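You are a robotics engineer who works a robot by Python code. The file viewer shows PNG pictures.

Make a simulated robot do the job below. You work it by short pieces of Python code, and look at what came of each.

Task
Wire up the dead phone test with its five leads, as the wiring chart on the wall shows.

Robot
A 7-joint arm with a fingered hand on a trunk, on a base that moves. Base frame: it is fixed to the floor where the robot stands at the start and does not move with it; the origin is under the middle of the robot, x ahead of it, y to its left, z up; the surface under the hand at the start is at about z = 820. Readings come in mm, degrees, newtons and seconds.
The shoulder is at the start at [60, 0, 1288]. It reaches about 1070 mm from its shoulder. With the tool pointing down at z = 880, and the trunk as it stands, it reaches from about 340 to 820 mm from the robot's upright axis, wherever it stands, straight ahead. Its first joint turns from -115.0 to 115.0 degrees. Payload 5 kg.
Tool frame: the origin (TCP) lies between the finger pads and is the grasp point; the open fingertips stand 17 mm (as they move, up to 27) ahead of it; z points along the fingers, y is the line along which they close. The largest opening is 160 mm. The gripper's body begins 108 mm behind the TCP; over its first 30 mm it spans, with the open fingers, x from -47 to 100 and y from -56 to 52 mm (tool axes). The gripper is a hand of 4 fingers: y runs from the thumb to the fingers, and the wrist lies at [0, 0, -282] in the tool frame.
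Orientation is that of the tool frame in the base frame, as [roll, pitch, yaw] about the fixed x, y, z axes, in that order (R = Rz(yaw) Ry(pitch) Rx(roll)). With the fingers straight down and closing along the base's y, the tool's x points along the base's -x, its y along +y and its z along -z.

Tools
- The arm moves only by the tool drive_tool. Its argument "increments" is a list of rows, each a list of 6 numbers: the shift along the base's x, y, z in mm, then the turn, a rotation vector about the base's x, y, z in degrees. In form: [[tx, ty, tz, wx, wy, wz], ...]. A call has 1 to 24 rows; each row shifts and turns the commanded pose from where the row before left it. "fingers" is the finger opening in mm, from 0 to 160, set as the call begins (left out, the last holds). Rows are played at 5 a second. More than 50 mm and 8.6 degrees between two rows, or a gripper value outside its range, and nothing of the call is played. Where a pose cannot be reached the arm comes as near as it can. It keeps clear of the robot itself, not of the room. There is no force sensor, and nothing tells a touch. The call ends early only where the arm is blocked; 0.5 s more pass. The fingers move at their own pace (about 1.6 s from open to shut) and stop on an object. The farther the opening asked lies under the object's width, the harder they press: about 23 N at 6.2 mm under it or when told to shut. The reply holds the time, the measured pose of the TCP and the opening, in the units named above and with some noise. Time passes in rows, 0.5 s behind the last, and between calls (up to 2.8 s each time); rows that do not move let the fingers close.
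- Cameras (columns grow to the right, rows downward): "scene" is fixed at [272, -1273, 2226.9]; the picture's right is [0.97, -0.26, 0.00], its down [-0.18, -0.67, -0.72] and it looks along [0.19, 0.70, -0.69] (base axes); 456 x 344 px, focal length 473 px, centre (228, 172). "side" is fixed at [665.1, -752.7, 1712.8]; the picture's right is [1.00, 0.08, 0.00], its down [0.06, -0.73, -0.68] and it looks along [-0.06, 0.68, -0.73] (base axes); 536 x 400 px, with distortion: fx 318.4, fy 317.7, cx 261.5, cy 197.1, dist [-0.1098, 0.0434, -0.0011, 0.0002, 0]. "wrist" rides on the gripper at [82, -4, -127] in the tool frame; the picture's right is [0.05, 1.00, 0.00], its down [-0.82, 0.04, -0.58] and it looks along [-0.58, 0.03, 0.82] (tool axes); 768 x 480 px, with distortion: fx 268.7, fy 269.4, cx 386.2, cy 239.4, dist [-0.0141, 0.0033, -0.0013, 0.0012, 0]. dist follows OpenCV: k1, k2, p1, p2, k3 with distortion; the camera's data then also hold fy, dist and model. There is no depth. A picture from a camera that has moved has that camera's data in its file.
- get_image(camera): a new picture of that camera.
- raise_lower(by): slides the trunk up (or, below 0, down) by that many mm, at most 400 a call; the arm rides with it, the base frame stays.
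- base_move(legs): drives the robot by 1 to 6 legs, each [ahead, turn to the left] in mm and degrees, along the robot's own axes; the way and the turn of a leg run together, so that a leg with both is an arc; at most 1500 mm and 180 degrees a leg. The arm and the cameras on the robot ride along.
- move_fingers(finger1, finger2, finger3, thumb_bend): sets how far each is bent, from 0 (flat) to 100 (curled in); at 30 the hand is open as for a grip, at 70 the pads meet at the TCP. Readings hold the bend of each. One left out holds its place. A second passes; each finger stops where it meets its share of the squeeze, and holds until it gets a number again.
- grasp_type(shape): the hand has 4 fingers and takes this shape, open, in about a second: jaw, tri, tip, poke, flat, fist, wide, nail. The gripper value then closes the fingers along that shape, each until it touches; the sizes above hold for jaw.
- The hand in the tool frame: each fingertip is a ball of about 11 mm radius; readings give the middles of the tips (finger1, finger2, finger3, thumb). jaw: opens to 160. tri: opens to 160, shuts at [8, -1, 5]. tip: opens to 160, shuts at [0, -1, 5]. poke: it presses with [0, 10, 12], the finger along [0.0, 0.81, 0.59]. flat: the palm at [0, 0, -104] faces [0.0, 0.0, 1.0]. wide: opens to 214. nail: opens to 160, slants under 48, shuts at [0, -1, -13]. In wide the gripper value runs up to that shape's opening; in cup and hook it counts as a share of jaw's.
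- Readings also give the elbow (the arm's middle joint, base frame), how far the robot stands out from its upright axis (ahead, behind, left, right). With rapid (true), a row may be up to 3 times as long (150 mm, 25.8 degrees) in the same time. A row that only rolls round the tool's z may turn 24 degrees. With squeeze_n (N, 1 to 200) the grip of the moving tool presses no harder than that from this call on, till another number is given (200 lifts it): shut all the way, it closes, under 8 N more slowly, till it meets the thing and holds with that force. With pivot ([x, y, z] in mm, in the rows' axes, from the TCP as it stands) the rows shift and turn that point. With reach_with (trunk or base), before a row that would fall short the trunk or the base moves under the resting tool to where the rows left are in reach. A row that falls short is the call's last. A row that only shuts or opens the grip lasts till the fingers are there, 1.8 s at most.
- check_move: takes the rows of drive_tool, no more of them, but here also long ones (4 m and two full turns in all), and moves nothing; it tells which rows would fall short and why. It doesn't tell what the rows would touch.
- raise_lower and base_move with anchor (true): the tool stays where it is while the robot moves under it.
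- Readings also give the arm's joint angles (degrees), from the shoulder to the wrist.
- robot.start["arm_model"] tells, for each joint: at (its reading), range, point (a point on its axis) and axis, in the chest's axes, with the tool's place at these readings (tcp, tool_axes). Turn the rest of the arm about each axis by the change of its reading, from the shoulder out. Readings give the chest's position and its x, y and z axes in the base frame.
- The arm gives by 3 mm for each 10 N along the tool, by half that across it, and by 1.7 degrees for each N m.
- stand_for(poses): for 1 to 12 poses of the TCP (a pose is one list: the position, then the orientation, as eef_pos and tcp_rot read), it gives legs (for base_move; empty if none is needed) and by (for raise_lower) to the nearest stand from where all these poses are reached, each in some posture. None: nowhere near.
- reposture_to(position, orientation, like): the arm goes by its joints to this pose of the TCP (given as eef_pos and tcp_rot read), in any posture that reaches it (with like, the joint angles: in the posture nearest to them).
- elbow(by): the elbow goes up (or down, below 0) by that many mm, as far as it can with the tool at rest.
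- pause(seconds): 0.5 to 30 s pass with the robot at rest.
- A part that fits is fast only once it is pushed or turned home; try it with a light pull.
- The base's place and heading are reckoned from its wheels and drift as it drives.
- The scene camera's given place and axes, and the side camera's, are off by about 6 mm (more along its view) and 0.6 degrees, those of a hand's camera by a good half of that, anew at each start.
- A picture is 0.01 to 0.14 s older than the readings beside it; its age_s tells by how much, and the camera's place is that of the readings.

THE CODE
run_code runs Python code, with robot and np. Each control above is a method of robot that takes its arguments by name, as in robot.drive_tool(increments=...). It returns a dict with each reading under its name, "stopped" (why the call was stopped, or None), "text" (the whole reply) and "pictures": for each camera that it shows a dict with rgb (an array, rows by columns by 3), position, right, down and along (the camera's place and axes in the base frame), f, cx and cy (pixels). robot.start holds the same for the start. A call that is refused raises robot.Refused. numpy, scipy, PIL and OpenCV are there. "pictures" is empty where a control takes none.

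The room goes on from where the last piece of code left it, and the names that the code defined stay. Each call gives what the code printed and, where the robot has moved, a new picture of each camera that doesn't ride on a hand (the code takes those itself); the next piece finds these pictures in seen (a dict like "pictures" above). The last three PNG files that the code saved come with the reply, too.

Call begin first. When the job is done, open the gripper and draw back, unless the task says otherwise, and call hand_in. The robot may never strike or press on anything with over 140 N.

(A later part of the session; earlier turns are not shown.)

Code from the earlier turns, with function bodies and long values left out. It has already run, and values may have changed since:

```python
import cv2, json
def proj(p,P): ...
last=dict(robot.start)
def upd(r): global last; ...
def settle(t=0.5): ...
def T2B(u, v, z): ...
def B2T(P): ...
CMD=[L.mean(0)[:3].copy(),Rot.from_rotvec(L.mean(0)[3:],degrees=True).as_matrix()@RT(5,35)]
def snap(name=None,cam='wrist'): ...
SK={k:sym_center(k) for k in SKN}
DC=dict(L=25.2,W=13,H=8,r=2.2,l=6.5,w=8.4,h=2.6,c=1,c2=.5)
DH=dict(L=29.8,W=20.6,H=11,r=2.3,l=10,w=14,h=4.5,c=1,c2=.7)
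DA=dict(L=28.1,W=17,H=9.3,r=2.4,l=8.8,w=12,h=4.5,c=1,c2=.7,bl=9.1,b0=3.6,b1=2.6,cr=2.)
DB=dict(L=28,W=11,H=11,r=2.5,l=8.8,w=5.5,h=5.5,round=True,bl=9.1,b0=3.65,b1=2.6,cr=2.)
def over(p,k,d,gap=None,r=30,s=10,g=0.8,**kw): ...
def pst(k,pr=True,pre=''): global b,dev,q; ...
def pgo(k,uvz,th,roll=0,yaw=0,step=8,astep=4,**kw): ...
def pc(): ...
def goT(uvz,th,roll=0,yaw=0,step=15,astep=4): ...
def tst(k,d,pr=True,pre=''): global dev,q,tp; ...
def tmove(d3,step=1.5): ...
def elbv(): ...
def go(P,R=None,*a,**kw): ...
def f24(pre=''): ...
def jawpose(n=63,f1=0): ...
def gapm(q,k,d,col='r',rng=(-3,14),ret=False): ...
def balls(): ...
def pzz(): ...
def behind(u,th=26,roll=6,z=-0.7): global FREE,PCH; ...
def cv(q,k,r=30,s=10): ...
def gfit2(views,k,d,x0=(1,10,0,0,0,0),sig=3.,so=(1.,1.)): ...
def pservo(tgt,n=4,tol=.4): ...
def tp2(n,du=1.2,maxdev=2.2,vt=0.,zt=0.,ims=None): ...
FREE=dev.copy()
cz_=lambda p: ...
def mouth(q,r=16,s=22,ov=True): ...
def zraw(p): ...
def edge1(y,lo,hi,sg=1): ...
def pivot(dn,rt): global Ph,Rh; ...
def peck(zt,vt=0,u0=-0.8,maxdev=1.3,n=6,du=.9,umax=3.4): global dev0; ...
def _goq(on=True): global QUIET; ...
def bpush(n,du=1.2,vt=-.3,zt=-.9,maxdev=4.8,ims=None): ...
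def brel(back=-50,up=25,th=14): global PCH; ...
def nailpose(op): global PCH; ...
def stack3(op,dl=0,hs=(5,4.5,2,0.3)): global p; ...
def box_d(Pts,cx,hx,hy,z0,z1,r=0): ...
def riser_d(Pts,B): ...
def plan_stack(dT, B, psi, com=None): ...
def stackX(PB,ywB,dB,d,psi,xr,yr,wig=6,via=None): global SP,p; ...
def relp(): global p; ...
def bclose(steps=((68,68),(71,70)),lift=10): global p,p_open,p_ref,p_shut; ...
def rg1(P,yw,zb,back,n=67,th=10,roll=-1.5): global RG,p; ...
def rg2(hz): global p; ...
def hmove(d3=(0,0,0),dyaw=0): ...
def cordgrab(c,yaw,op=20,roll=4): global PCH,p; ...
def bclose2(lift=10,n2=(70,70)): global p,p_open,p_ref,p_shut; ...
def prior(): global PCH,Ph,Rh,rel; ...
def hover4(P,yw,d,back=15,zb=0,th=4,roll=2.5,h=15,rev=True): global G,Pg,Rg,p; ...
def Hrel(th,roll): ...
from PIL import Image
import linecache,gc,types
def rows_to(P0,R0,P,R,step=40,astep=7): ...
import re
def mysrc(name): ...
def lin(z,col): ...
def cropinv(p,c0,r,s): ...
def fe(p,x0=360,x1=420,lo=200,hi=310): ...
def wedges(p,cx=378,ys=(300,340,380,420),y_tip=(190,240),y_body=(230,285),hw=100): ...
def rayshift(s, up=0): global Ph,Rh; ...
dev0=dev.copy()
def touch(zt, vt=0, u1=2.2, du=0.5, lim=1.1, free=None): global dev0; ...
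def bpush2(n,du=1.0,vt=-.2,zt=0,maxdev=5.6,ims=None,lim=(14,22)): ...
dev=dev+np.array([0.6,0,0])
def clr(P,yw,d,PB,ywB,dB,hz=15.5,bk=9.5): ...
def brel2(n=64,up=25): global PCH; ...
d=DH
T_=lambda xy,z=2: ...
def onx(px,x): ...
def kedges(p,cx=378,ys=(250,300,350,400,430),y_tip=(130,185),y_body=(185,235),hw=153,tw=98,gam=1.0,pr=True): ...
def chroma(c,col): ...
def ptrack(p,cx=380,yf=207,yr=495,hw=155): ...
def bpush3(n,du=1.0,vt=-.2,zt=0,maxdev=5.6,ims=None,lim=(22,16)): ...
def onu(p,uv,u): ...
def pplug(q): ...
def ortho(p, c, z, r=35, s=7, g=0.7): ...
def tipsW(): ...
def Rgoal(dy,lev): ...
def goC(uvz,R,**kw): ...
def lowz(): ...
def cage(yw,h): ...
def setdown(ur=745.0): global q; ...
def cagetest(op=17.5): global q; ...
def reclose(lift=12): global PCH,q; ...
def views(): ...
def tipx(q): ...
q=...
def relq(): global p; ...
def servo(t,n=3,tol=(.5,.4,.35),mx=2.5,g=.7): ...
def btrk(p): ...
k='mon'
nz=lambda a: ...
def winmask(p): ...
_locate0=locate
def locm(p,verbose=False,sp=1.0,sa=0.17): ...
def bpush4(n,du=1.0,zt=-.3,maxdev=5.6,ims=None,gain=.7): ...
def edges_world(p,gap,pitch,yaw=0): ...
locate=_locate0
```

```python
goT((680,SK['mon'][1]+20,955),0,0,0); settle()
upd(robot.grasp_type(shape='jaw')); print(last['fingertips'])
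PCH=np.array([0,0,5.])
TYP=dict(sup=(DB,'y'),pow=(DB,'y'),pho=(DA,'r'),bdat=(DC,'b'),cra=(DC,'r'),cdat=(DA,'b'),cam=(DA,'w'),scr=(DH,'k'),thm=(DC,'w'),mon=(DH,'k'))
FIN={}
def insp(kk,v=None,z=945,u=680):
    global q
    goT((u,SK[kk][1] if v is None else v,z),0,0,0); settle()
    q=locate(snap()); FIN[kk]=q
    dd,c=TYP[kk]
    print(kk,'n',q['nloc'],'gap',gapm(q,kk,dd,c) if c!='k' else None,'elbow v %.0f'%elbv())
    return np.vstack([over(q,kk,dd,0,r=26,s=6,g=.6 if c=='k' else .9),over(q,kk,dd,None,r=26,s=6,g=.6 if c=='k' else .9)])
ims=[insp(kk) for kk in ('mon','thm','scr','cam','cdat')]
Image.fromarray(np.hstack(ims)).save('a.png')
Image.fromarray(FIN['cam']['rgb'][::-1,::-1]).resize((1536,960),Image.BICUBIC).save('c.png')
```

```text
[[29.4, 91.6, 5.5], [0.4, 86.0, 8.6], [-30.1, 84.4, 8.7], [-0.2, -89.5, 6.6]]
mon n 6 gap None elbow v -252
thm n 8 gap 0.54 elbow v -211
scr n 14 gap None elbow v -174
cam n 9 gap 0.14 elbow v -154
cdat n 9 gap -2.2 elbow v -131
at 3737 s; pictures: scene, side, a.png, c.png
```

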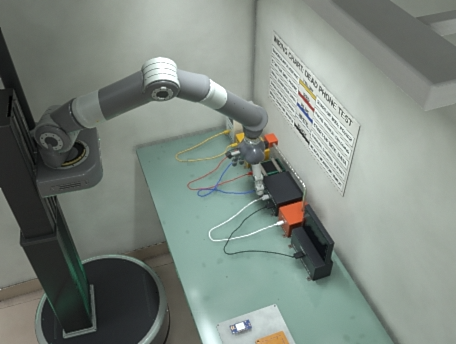

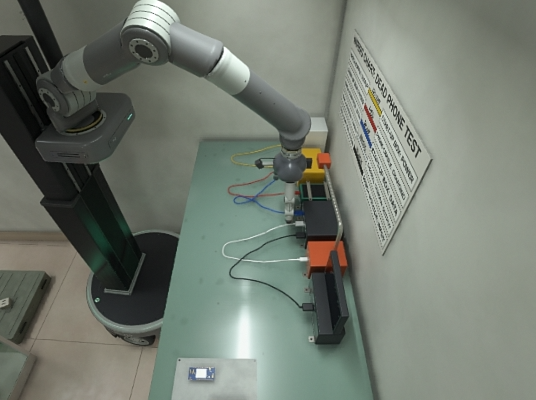

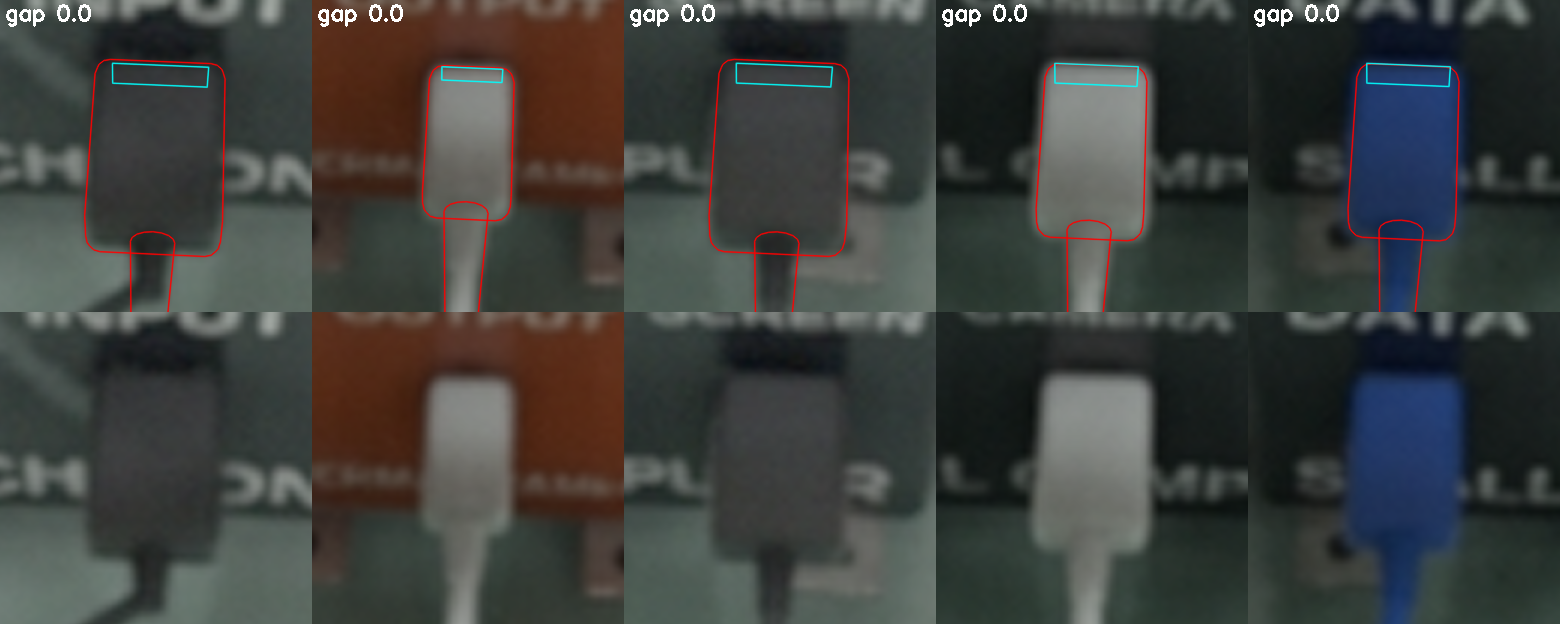

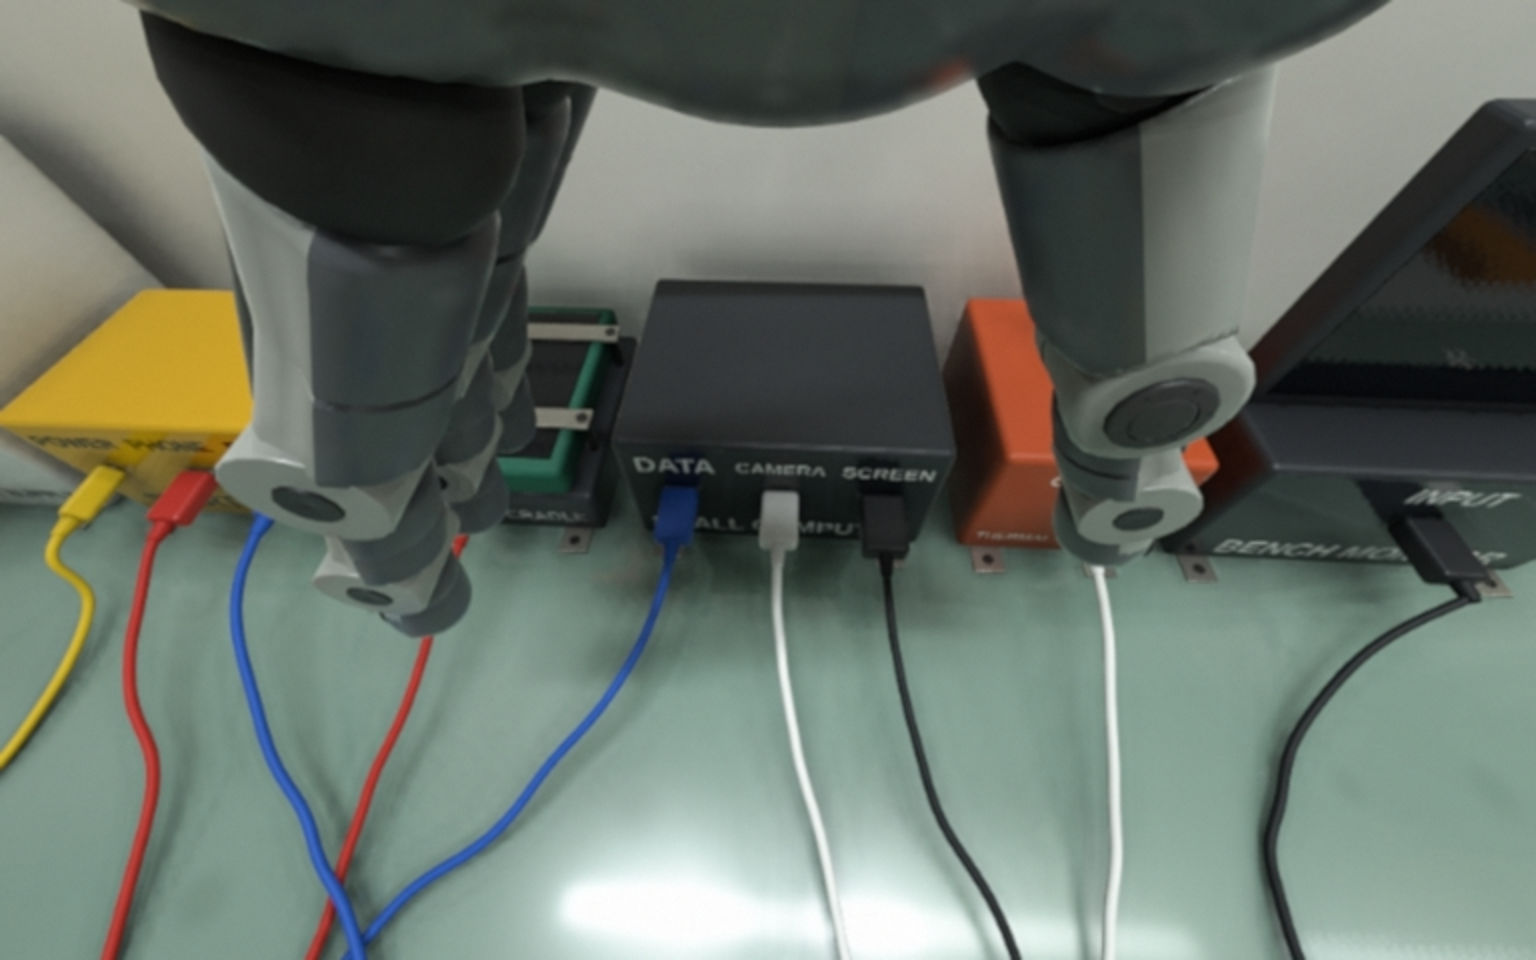

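```python
ims=[insp('cra'),insp('bdat'),insp('pho'),insp('pow',z=950,u=675),insp('sup',v=250,z=950,u=672)]
Image.fromarray(np.hstack(ims)).save('a.png')
Image.fromarray(FIN['pow']['rgb'][::-1,::-1]).resize((1536,960),Image.BICUBIC).save('c.png')
```

```text
cra n 12 gap -0.84 elbow v -87
bdat n 11 gap -0.08 elbow v -35
pho n 10 gap 2.4 elbow v -6
go err [6.6  1.62 1.2 ] [0.58 0.25 0.4 ]
Traceback (most recent call last):
  File "code576", line 11, in insp
    print(kk,'n',q['nloc'],'gap',gapm(q,kk,dd,c) if c!='k' else None,'elbow v %.0f'%elbv())
                                 ~~~~^^^^^^^^^^^
  File "code223", line 9, in gapm
    y=gaussian_filter1d(chroma(c,col),4); g=np.gradient(y); i=np.argmax(g); w=np.clip(g-.6*g[i],0,None)*(abs(gs-gs[i])<2.5)
                        ~~~~~~^^^^^^^
  File "code492", line 5, in chroma
    return _chroma0(c,col)
  File "code223", line 3, in chroma
    return {'r':(r-g_)/s,'b':(b_-r)/s,'w':s/765,'k':-s/765}[col]
           ~~~~~~~~~~~~~~~~~~~~~~~~~~~~~~~~~~~~~~~~~~~~~~~~^^^^^
KeyError: 'y'
at 3745 s; pictures: scene, side
```

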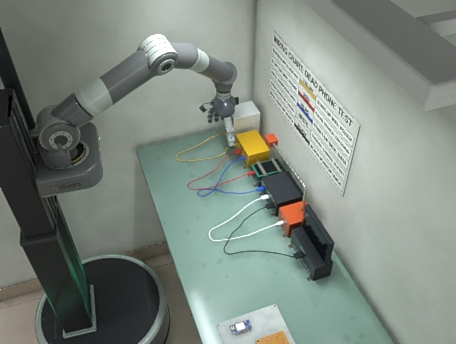

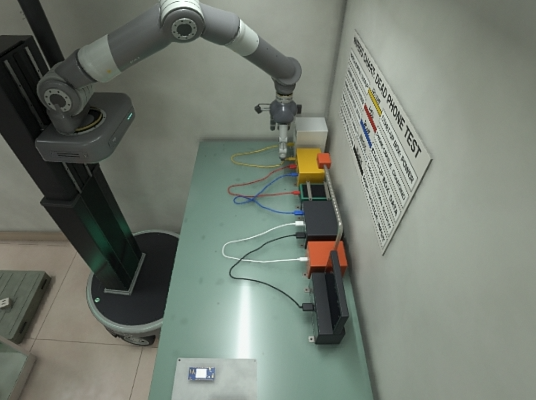

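```python
goT((672,245,950),0,0,0); settle(); q=locate(snap()); FIN['sup']=q; print(q['nloc'],elbv())
def ov2(kk,gap=0,r=26,s=6):
    dd,c=TYP[kk]; p=FIN[kk]
    return np.vstack([over(p,kk,dd,gap,r=r,s=s,g=.9),over(p,kk,dd,None,r=r,s=s,g=.9)])
Image.fromarray(np.hstack([ov2(kk) for kk in ('cra','bdat','pho','pow','sup')])).save('a.png')
Image.fromarray(FIN['pow']['rgb'][::-1,::-1]).resize((1536,960),Image.BICUBIC).save('c.png')
```

```text
go err [8.11 2.26 1.3 ] [0.46 0.44 0.4 ]
13 53.01453899969021
at 3747 s; pictures: scene, side, a.png, c.png
```

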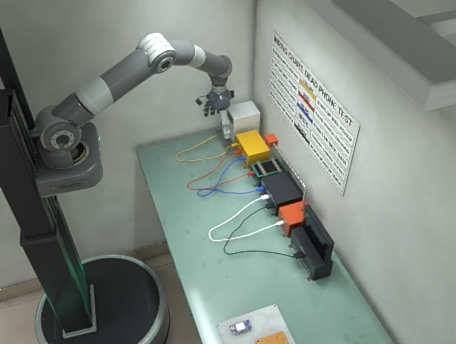

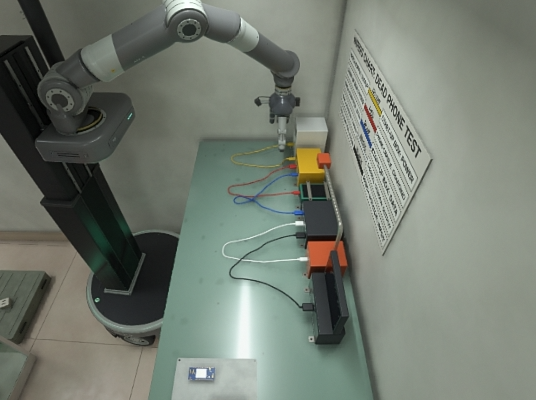

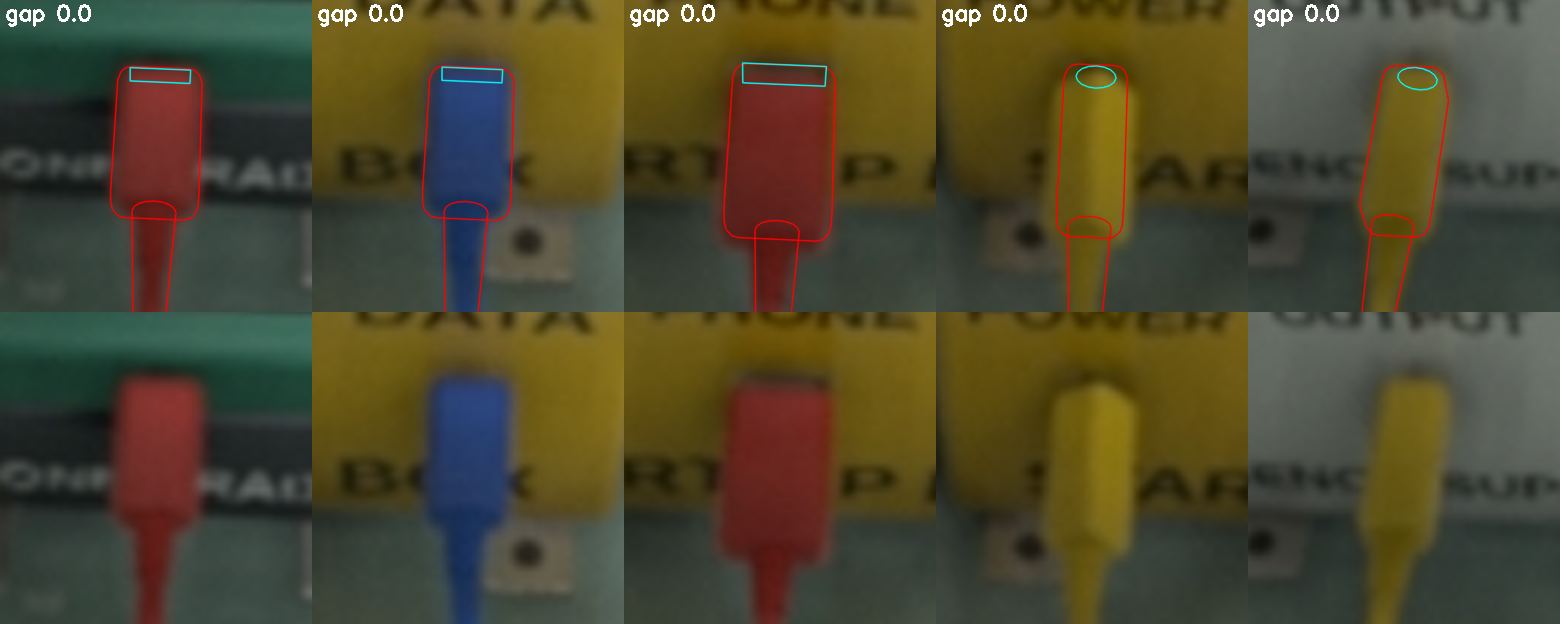

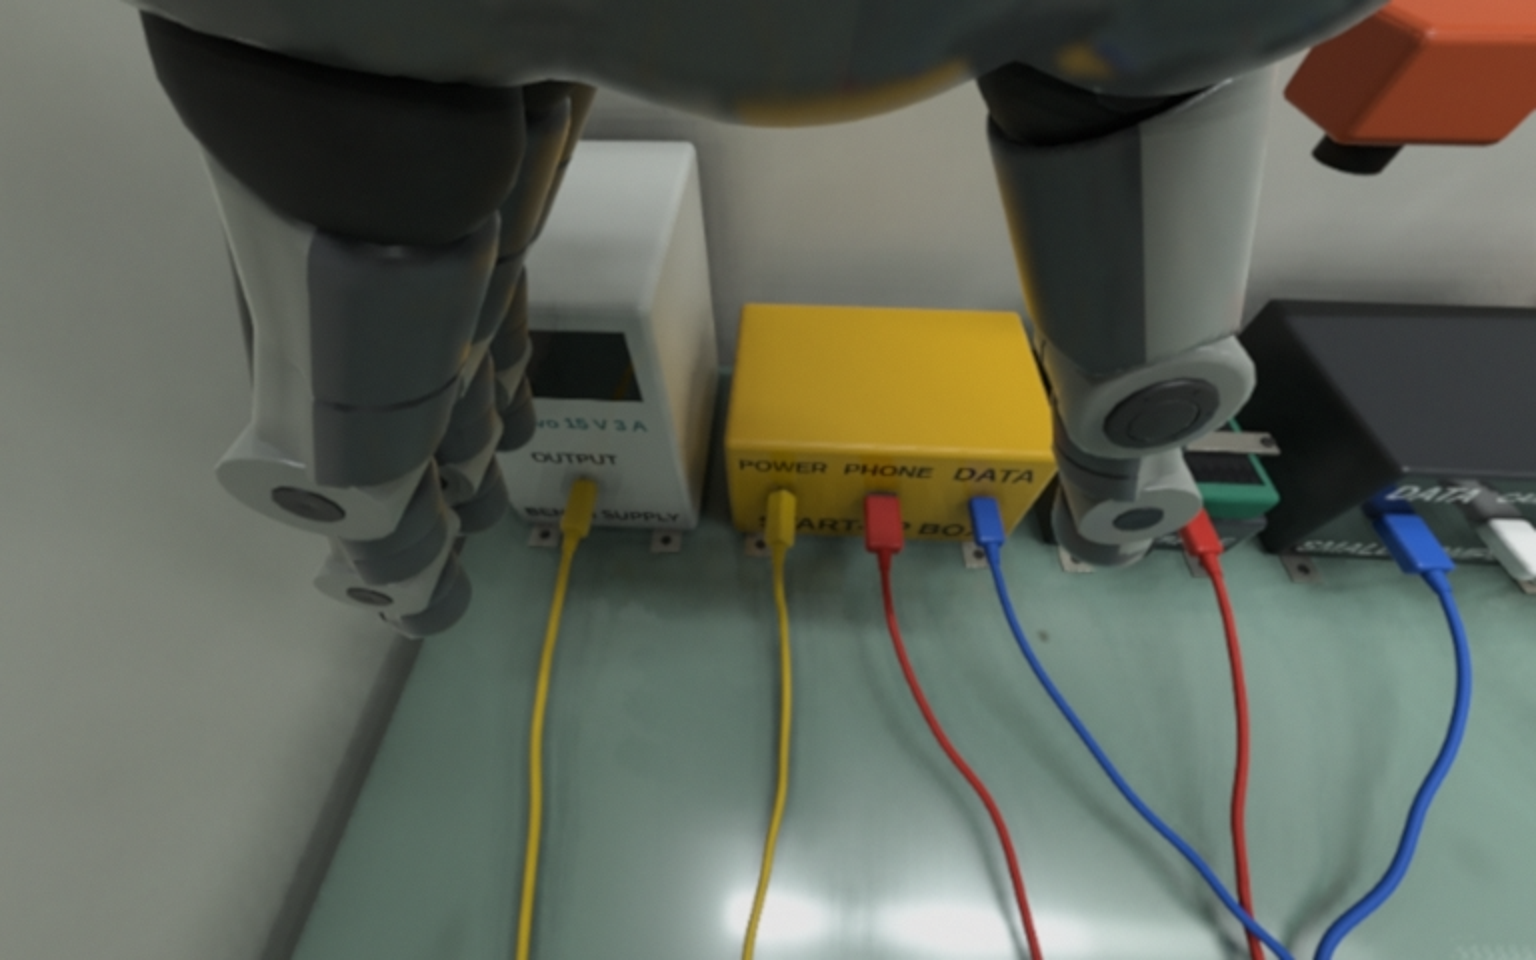

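```python
import types
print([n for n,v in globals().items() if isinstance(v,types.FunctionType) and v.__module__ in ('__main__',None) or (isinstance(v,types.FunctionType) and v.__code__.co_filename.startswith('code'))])
print(mysrc('mysrc')[-1][1] if mysrc('mysrc') else '')
```

```text
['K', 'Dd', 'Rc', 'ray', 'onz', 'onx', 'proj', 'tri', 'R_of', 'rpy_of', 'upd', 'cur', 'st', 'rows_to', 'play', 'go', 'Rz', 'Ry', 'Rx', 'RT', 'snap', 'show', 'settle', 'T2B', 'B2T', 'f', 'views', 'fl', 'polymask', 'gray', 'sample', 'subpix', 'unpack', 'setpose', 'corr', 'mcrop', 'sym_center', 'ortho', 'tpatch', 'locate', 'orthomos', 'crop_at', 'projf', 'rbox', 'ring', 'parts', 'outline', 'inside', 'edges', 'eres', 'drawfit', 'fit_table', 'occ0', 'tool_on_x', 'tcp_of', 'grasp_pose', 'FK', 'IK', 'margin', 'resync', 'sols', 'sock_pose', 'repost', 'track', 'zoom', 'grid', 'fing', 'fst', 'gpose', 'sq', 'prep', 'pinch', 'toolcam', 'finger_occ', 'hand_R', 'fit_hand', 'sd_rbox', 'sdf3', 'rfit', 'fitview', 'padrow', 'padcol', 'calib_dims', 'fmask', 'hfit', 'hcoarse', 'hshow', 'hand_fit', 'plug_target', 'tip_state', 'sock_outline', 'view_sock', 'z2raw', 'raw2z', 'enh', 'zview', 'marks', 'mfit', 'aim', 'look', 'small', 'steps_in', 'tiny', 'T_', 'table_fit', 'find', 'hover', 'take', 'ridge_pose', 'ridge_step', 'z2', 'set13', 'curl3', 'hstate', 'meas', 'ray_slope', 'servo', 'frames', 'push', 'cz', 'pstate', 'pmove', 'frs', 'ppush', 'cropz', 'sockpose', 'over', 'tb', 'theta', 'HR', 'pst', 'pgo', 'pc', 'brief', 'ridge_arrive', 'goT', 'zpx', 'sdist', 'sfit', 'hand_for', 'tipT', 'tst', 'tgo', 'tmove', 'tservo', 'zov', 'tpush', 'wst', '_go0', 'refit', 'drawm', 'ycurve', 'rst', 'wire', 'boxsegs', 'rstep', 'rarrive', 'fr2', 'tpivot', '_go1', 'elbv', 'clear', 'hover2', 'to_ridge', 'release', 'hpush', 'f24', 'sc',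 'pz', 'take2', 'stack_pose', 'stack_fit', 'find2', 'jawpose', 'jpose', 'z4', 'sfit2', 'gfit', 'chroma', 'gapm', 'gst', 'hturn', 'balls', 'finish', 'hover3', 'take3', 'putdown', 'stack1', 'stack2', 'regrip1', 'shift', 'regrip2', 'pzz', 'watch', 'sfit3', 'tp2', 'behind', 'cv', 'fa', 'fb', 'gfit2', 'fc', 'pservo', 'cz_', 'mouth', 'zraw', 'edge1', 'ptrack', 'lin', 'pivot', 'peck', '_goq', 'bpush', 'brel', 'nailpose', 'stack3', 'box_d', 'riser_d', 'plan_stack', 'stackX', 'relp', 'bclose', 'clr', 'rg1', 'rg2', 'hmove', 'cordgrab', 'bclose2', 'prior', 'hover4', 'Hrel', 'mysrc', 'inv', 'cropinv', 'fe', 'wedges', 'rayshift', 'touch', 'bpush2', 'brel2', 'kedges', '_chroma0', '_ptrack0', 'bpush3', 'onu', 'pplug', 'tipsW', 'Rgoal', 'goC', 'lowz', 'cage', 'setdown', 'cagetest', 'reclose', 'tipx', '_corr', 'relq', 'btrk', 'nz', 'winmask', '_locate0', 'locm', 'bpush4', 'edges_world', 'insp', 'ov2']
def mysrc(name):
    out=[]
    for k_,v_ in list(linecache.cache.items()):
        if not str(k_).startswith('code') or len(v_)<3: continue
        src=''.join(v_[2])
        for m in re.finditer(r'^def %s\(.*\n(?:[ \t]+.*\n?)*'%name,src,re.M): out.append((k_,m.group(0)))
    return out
at 3747 s; pictures: none, as the robot has not moved
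```

```python
for n in ('ppush','hpush','finish','behind','pz','pgo','pmove','set13','curl3','pc','HR','bclose','bclose2','release'):
    try:
        s_=mysrc(n)[-1]; print(s_[0]); print(s_[1])
    except Exception as e: print(n,e)
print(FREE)
rows=[]
for kk,pk in (('pho','pho'),('pow','pow')):
    dd,c=TYP[kk]; p=FIN[pk]
    rows.append(np.hstack([over(p,kk,dd,g_,r=24,s=8,g=.8,**({'roll':45} if kk=='pow' else {})) for g_ in (0,1.2,2.4)]+[over(p,kk,dd,None,r=24,s=8,g=.8)]))
Image.fromarray(np.vstack(rows)).save('a.png')
```

```text
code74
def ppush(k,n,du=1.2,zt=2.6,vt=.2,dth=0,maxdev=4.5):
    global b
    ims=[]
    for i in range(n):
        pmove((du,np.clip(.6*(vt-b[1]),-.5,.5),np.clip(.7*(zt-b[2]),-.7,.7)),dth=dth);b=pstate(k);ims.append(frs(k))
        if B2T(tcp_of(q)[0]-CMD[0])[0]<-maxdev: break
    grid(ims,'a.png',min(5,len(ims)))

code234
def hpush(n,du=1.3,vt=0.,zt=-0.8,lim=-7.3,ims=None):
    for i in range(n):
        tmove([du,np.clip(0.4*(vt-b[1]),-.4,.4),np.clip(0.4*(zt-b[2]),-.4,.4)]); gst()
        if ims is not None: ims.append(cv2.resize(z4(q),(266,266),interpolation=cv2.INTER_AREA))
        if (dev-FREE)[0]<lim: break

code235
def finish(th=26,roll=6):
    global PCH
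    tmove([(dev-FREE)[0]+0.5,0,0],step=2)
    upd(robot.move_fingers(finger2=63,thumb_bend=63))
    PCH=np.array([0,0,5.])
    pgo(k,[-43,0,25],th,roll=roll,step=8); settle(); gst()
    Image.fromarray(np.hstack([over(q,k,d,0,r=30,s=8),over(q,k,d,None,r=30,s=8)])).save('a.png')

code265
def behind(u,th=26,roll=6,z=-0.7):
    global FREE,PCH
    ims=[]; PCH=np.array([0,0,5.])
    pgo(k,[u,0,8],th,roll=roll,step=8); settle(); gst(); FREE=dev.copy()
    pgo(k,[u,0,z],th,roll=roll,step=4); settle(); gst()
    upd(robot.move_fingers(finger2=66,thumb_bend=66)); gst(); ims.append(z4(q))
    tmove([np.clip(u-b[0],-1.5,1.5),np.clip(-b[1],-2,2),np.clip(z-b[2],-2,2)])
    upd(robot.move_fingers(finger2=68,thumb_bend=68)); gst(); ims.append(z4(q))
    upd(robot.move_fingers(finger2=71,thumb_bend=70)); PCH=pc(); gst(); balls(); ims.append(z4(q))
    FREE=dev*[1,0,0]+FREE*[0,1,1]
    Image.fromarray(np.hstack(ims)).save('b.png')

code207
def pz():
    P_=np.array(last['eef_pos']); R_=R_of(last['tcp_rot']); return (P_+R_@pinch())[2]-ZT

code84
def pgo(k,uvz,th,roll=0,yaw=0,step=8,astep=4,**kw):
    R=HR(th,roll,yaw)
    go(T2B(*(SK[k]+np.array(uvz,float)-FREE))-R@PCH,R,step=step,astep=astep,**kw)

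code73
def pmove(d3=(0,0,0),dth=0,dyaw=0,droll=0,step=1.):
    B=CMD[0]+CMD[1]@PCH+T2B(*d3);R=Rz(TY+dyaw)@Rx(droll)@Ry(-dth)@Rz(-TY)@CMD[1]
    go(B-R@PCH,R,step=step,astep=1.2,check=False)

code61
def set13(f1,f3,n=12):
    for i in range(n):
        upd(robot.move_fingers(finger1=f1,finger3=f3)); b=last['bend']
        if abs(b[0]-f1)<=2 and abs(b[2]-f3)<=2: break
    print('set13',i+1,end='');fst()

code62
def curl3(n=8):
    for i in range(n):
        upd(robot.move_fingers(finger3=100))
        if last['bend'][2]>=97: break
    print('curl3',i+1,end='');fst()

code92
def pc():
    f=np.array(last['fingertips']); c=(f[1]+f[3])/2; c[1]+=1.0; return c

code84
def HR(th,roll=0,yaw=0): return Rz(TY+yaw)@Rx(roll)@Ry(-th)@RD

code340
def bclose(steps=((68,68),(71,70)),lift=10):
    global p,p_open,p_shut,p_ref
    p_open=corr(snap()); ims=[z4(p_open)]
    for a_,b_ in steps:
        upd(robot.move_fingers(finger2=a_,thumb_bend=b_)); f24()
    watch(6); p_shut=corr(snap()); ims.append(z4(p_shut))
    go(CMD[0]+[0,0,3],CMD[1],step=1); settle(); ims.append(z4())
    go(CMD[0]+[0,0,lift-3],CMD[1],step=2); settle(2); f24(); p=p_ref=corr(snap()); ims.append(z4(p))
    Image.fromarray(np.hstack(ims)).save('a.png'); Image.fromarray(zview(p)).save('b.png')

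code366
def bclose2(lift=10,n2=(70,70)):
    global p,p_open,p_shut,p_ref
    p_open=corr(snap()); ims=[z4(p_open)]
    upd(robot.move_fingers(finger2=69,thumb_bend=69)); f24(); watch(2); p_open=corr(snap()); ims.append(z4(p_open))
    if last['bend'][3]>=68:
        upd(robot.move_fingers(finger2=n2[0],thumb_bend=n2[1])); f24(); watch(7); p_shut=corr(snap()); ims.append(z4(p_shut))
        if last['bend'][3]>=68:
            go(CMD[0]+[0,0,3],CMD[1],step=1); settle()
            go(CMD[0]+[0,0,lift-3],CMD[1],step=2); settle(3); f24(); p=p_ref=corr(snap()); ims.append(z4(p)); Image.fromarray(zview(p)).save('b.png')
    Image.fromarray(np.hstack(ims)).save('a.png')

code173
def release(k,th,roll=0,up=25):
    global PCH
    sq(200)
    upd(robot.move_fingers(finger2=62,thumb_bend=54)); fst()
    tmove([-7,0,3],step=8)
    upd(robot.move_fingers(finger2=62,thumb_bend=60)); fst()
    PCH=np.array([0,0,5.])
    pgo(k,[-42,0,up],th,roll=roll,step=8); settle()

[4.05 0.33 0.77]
at 3747 s; pictures: a.png
```

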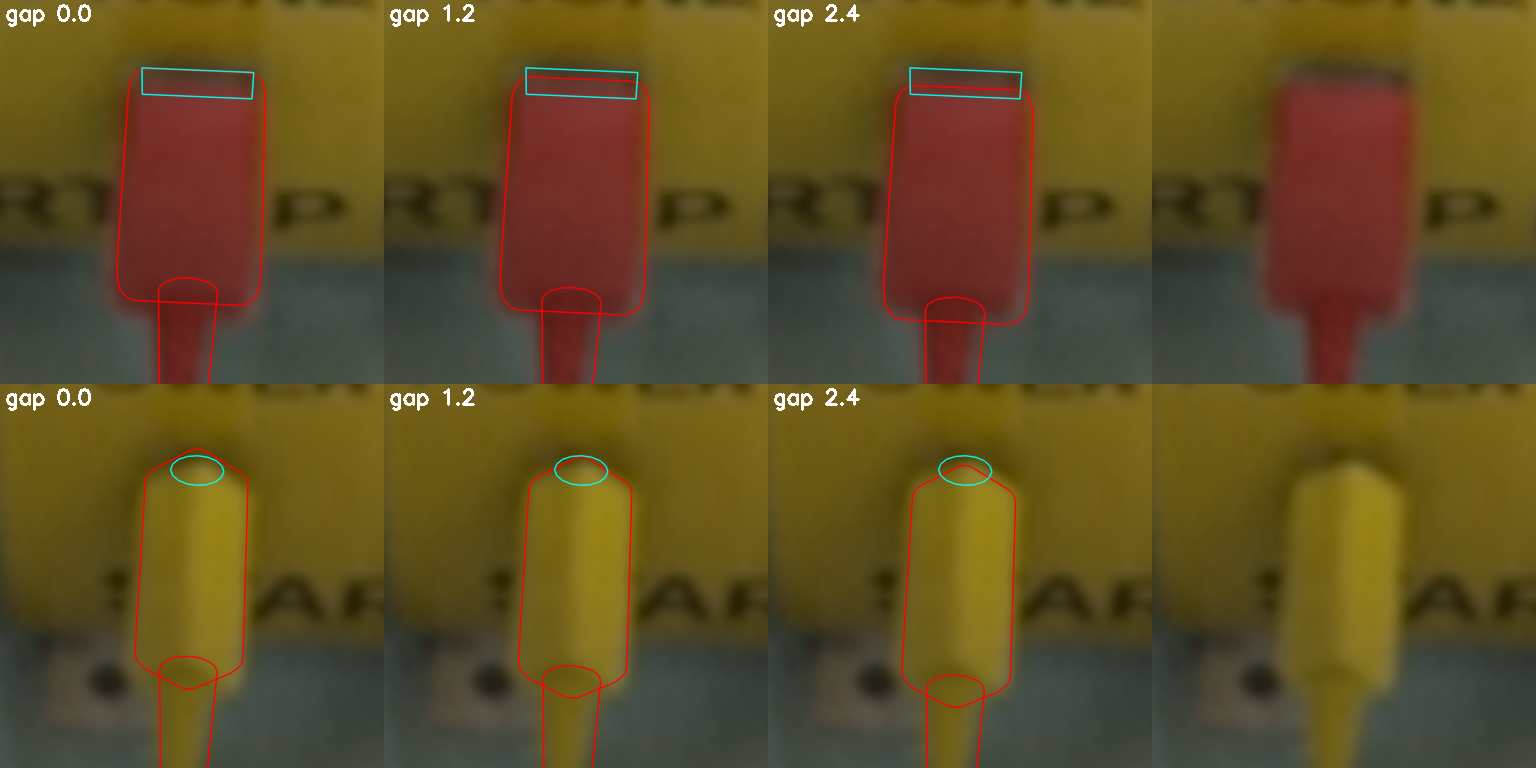

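```python
cands=[]
def scan(n,v,dep=0):
    if isinstance(v,dict) and 'rgb' in v and 'position' in v:
        if v['rgb'].shape[1]==768: cands.append((n,v))
    elif dep<2 and isinstance(v,(list,tuple)) and len(v)<400:
        for i,x in enumerate(v): scan('%s[%d]'%(n,i),x,dep+1)
    elif dep<2 and isinstance(v,dict) and len(v)<400:
        for i,x in v.items(): scan('%s[%r]'%(n,i),x,dep+1)
for n,v in list(globals().items()):
    if n not in('cands',): scan(n,v)
print(len(cands), list(cands[0][1].keys()))
seenid=set(); good=[]
for n,v in cands:
    if id(v['rgb']) in seenid: continue
    seenid.add(id(v['rgb']))
    W=T2B(*SK['pho']); dd=W-np.array(v['position'])
    if dd@np.array(v['along'])<60 or np.linalg.norm(dd)>380: continue
    uv=proj(v,W)
    if 30<uv[0]<738 and 20<uv[1]<440: good.append((n,v,round(np.linalg.norm(dd))))
print([(n,dist,v.get('t')) for n,v,dist in good])
```

```text
120 ['position', 'right', 'down', 'along', 'f', 'cx', 'cy', 'fy', 'dist', 'model', 'age_s', 'rgb', 'tcp', 'cmd', 'rd', 'corr', 'nloc']
[('p', 267, None), ("PICS['dev2']", 281, None), ("PICS['dev3']", 288, None), ("PICS['dev4']", 313, None), ("PICS['c7']", 346, None), ("PICS['c8']", 356, None), ("PICS['c9']", 281, None), ("PICS['c10']", 252, None), ("PICS['c11']", 266, None), ("PICS['c12']", 239, None), ("PICS['c13']", 241, None), ("PICS['c14']", 244, None), ("PICS['c15']", 252, None), ("PICS['y1pow']", 198, None), ("PICS['o1']", 288, None), ("PICS['o4']", 348, None), ("PICS['o5']", 255, None), ("PICS['w0']", 199, None), ('q', 281, None), ('d_', 209, None), ('HP', 234, None), ('qb', 316, None), ('qq', 217, None), ('ql', 270, None), ('qc', 251, None), ('VA[0]', 252, None), ('q2', 240, None), ("FIN['cdat']", 354, None), ("FIN['cra']", 296, None), ("FIN['bdat']", 261, None), ("FIN['pho']",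 256, None)]
at 3747 s; pictures: none, as the robot has not moved
```

```python
sel=[g_ for g_ in good if g_[0] in ('p','d_','HP','qb','qq','ql','qc','VA[0]','q2',"PICS['w0']","FIN['bdat']")]
tiles=[]
for n,v,dist in sel:
    try:
        vv=v if 'nloc' in v else locate(v)
    except Exception as e:
        vv=v
    t=[]
    for kk in ('pow','pho'):
        o=over(vv,kk,TYP[kk][0],0,r=26,s=5,g=.8,**({'roll':45} if kk=='pow' else {})); cv2.putText(o,n,(5,250),0,.6,(255,255,255),2); t.append(o)
    tiles.append(np.vstack(t))
while len(tiles)%6: tiles.append(np.zeros_like(tiles[0]))
Image.fromarray(np.vstack([np.hstack(tiles[i:i+6]) for i in range(0,len(tiles),6)])).save('a.png')
```

```text
at 3747 s; pictures: a.png
```

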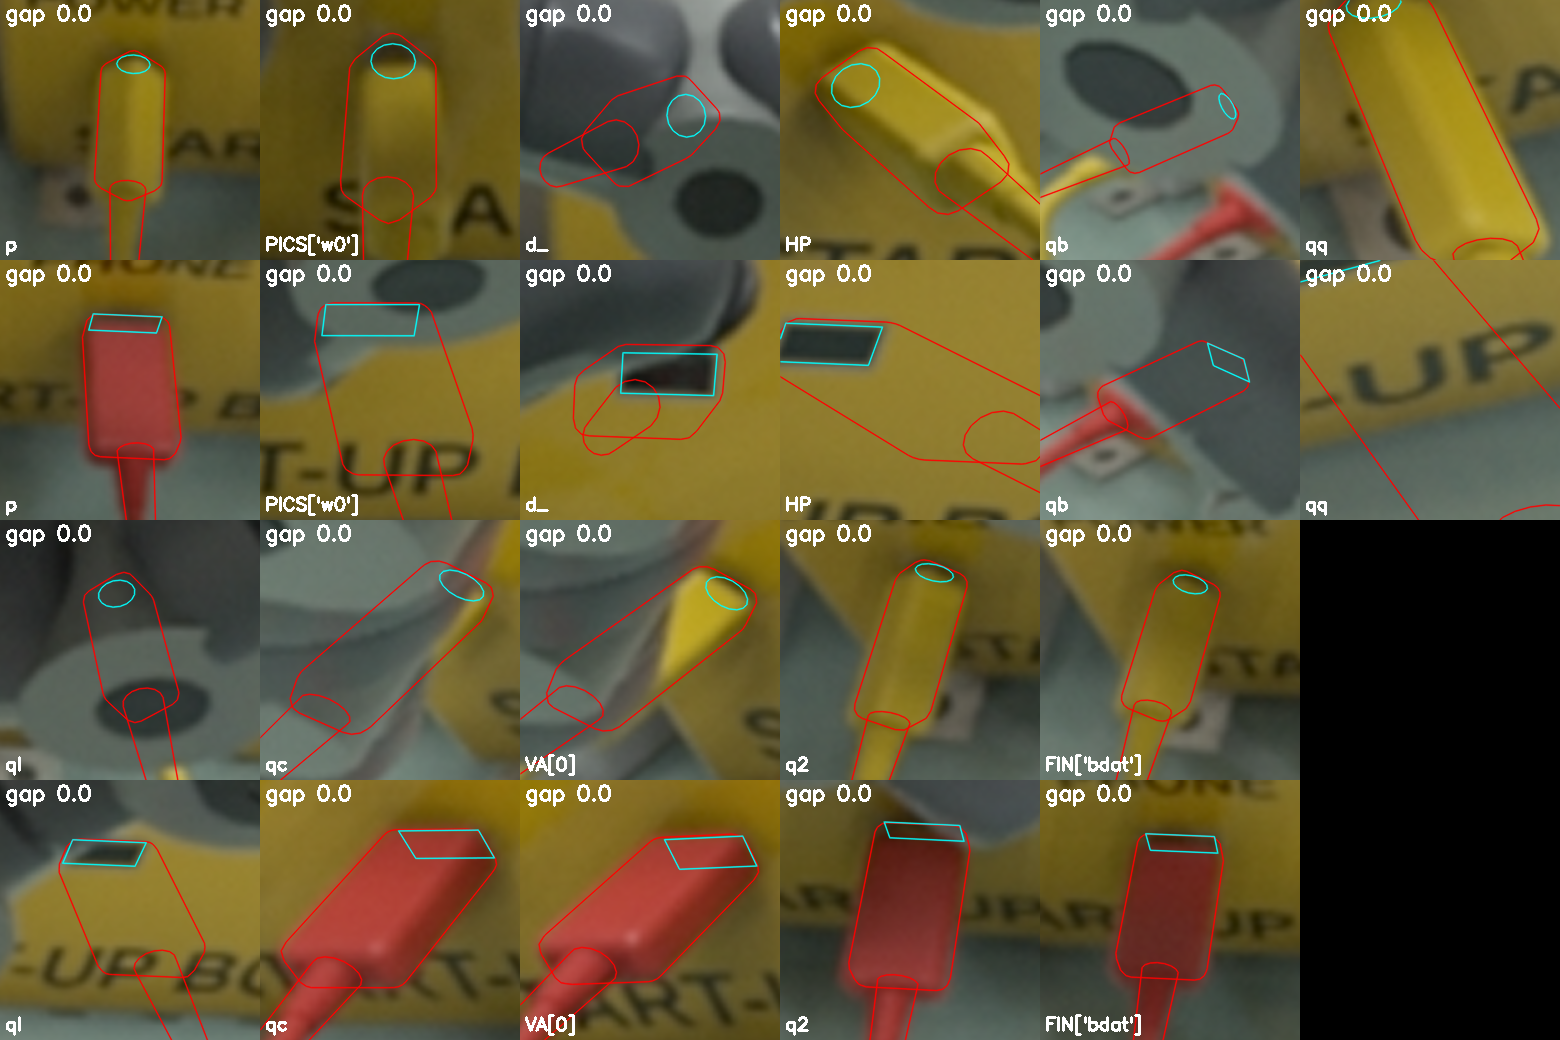

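```python
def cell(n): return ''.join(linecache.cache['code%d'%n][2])
ks=sorted(int(k_[4:]) for k_ in linecache.cache if str(k_).startswith('code') and k_[4:].isdigit())
hit=[n for n in ks if re.search(r'(behind|hpush)\(',cell(n)) and n<570]
print(hit)
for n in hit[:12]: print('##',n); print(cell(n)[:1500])
for n in ('gst','balls','z4','watch','fst'): print(mysrc(n)[-1][1])
```

```text
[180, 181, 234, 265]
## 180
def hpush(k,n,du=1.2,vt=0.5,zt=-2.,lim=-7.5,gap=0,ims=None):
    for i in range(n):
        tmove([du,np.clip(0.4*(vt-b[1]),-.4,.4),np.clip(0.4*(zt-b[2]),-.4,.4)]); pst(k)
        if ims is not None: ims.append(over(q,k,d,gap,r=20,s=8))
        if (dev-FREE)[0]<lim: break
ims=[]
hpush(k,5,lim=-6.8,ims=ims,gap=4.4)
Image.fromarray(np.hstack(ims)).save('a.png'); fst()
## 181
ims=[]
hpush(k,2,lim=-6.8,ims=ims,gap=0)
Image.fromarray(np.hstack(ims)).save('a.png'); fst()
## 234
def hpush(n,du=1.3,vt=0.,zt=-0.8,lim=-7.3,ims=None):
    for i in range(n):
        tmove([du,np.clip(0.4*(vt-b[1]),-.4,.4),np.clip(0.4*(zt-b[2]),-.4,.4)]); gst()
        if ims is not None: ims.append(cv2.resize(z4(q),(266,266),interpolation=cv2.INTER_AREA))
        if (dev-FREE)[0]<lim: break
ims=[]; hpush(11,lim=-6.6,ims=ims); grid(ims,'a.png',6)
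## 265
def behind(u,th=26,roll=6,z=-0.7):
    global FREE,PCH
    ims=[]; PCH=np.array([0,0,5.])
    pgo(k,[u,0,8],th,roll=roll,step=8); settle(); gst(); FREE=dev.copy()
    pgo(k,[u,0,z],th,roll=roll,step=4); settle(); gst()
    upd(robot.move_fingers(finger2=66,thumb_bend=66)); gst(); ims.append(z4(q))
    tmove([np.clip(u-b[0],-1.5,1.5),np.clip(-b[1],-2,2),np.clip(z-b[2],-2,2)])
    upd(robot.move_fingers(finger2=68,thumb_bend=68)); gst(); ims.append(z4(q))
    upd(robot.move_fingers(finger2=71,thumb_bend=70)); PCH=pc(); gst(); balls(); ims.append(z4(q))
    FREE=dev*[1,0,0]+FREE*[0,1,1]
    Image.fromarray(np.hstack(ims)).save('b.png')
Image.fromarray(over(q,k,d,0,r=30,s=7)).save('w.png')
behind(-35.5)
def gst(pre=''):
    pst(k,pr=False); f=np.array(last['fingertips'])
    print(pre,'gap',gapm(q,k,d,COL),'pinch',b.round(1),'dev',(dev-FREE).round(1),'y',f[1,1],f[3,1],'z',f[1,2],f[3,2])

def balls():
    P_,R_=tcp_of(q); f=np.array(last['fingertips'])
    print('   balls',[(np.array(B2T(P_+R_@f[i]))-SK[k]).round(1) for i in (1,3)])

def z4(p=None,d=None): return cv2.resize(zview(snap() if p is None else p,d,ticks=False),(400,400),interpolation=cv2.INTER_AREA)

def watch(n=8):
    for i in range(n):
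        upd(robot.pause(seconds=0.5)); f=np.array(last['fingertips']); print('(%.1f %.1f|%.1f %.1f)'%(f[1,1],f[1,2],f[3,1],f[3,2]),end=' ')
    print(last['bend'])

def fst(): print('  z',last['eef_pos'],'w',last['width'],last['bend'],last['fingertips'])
at 3747 s; pictures: none, as the robot has not moved
```

```python
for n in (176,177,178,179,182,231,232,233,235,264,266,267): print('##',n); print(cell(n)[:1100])
print(mysrc('jawpose')[-1][1]); print(mysrc('jpose')[-1][1])
```

```text
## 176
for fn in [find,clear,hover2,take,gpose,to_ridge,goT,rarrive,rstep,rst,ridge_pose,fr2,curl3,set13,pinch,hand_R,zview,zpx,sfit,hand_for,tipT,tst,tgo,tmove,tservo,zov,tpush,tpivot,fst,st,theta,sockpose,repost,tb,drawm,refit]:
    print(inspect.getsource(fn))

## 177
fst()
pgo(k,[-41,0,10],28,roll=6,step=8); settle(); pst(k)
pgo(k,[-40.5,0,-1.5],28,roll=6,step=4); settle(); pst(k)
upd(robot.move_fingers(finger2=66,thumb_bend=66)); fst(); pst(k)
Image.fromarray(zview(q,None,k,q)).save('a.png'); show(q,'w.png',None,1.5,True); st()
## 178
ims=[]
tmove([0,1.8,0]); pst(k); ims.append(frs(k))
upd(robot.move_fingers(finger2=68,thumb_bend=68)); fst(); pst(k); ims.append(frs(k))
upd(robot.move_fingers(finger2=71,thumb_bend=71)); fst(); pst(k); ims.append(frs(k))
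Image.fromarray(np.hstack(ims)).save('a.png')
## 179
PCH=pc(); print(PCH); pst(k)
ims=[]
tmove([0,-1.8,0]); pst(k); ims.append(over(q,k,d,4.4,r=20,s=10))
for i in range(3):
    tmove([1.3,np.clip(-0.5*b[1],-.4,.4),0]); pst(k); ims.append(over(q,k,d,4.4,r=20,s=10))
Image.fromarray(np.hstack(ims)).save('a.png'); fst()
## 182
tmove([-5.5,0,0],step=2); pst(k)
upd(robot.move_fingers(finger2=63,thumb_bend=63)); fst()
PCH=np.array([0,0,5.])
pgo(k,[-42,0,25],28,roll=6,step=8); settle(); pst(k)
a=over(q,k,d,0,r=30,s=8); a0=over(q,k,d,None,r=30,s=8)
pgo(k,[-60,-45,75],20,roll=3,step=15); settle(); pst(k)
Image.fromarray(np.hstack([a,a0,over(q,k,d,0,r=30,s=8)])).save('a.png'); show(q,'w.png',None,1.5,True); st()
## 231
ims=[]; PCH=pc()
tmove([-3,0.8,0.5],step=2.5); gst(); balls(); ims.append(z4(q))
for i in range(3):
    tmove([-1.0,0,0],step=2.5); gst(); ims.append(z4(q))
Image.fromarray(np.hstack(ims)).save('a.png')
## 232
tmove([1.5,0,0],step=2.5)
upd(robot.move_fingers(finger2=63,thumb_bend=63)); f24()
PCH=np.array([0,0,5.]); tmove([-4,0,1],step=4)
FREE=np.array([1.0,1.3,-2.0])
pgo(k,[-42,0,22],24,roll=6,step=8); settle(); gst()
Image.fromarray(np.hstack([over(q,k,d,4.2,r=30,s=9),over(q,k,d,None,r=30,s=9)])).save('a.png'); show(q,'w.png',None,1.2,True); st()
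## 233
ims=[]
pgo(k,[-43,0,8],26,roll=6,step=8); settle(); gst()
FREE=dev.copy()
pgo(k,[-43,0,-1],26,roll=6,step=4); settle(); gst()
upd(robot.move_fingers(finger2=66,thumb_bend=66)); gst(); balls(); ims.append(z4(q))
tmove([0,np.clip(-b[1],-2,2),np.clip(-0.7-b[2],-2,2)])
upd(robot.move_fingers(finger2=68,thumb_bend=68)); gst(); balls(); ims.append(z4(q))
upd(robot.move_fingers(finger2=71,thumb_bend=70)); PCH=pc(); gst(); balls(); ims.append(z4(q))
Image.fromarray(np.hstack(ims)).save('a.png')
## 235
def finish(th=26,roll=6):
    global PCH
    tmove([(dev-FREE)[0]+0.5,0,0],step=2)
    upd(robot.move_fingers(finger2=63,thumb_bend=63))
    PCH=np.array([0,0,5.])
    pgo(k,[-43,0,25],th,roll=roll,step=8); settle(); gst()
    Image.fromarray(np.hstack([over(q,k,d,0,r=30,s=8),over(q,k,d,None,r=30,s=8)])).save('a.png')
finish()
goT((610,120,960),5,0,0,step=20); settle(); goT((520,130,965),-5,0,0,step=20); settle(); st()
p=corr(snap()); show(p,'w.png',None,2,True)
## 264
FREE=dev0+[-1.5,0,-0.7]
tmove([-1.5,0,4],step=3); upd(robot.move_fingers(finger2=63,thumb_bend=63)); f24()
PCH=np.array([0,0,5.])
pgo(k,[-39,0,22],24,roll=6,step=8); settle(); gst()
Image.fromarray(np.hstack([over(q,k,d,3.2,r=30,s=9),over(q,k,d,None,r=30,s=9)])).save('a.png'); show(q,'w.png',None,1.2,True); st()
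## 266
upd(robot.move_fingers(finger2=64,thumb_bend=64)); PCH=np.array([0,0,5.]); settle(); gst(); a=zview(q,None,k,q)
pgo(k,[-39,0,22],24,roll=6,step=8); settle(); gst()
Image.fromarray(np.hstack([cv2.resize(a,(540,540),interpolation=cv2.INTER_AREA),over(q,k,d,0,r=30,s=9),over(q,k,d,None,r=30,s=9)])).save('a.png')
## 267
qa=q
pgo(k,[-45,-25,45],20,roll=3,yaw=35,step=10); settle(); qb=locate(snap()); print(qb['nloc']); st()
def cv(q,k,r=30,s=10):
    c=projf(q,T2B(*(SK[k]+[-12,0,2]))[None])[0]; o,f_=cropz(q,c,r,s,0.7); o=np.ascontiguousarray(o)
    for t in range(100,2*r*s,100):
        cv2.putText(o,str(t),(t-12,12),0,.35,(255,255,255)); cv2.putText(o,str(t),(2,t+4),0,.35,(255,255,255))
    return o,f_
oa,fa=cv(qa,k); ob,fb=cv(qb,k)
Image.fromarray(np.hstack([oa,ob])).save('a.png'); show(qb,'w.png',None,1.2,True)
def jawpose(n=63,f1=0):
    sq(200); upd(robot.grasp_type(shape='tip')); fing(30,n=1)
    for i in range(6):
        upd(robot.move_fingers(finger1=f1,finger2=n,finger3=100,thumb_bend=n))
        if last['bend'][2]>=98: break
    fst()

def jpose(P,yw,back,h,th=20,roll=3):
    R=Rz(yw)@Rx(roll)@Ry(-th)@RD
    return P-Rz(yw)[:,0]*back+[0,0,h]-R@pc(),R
at 3747 s; pictures: none, as the robot has not moved
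```

```python
goT((660,190,960),0,0,0); settle()
jawpose(63)
PCH=np.array([0,0,5.]); k='pow'; d=DB; COL='y'
_chroma1=chroma
def chroma(c,col):
    if col=='y': return c.sum(-1)/765
    return _chroma1(c,col)
goT((690,SK[k][1],930),26,6,0,step=12); settle(); pst(k); FREE=dev.copy(); print(FREE,'elbow v',elbv(),last['elbow'])
pgo(k,[-40,0,24],26,roll=6,step=8); settle(); pst(k); FREE=dev.copy(); balls(); print(FREE,'elbow v',elbv())
Image.fromarray(np.hstack([over(q,k,d,0,r=35,s=7,roll=45),over(q,k,d,2,r=35,s=7,roll=45),over(q,k,d,None,r=35,s=7)])).save('a.png')
Image.fromarray(q['rgb'][::-1,::-1]).resize((1536,960),Image.BICUBIC).save('c.png')
```

```text
go err [7.87 1.1  3.1 ] [0.66 0.46 0.4 ]
  z [648.7, 248.1, 967.9] w 142.2 [1.0, 63.0, 100.0, 63.0] [[29.5, 126.3, -15.8], [0.3, 23.7, 5.7], [-30.5, -25.1, -51.8], [0.4, -27.5, 4.6]]
go err [7.1  2.38 1.03] [0.46 0.37 1.15]
 pinch [-48.94   1.18  65.17] dev-free [2.21 0.85 1.01] n 13 [0.3, 23.7, 5.7] [0.4, -27.5, 4.6]
[6.26 1.18 1.78] elbow v 93.80568609570544 [353.6, 125.1, 1514.5]
go err [7.69 1.47 1.2 ] [0.37 0.36 1.1 ]
 pinch [-39.08  -0.3   24.66] dev-free [ 0.92 -0.3   0.66] n 12 [0.3, 23.7, 5.7] [0.4, -27.5, 4.6]
   balls [array([-39.5,  23.3,  26.6]), array([-39.1, -27.7,  21.8])]
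[7.18 0.88 2.44] elbow v 109.19084301105806
at 3765 s; pictures: scene, side, a.png, c.png
```

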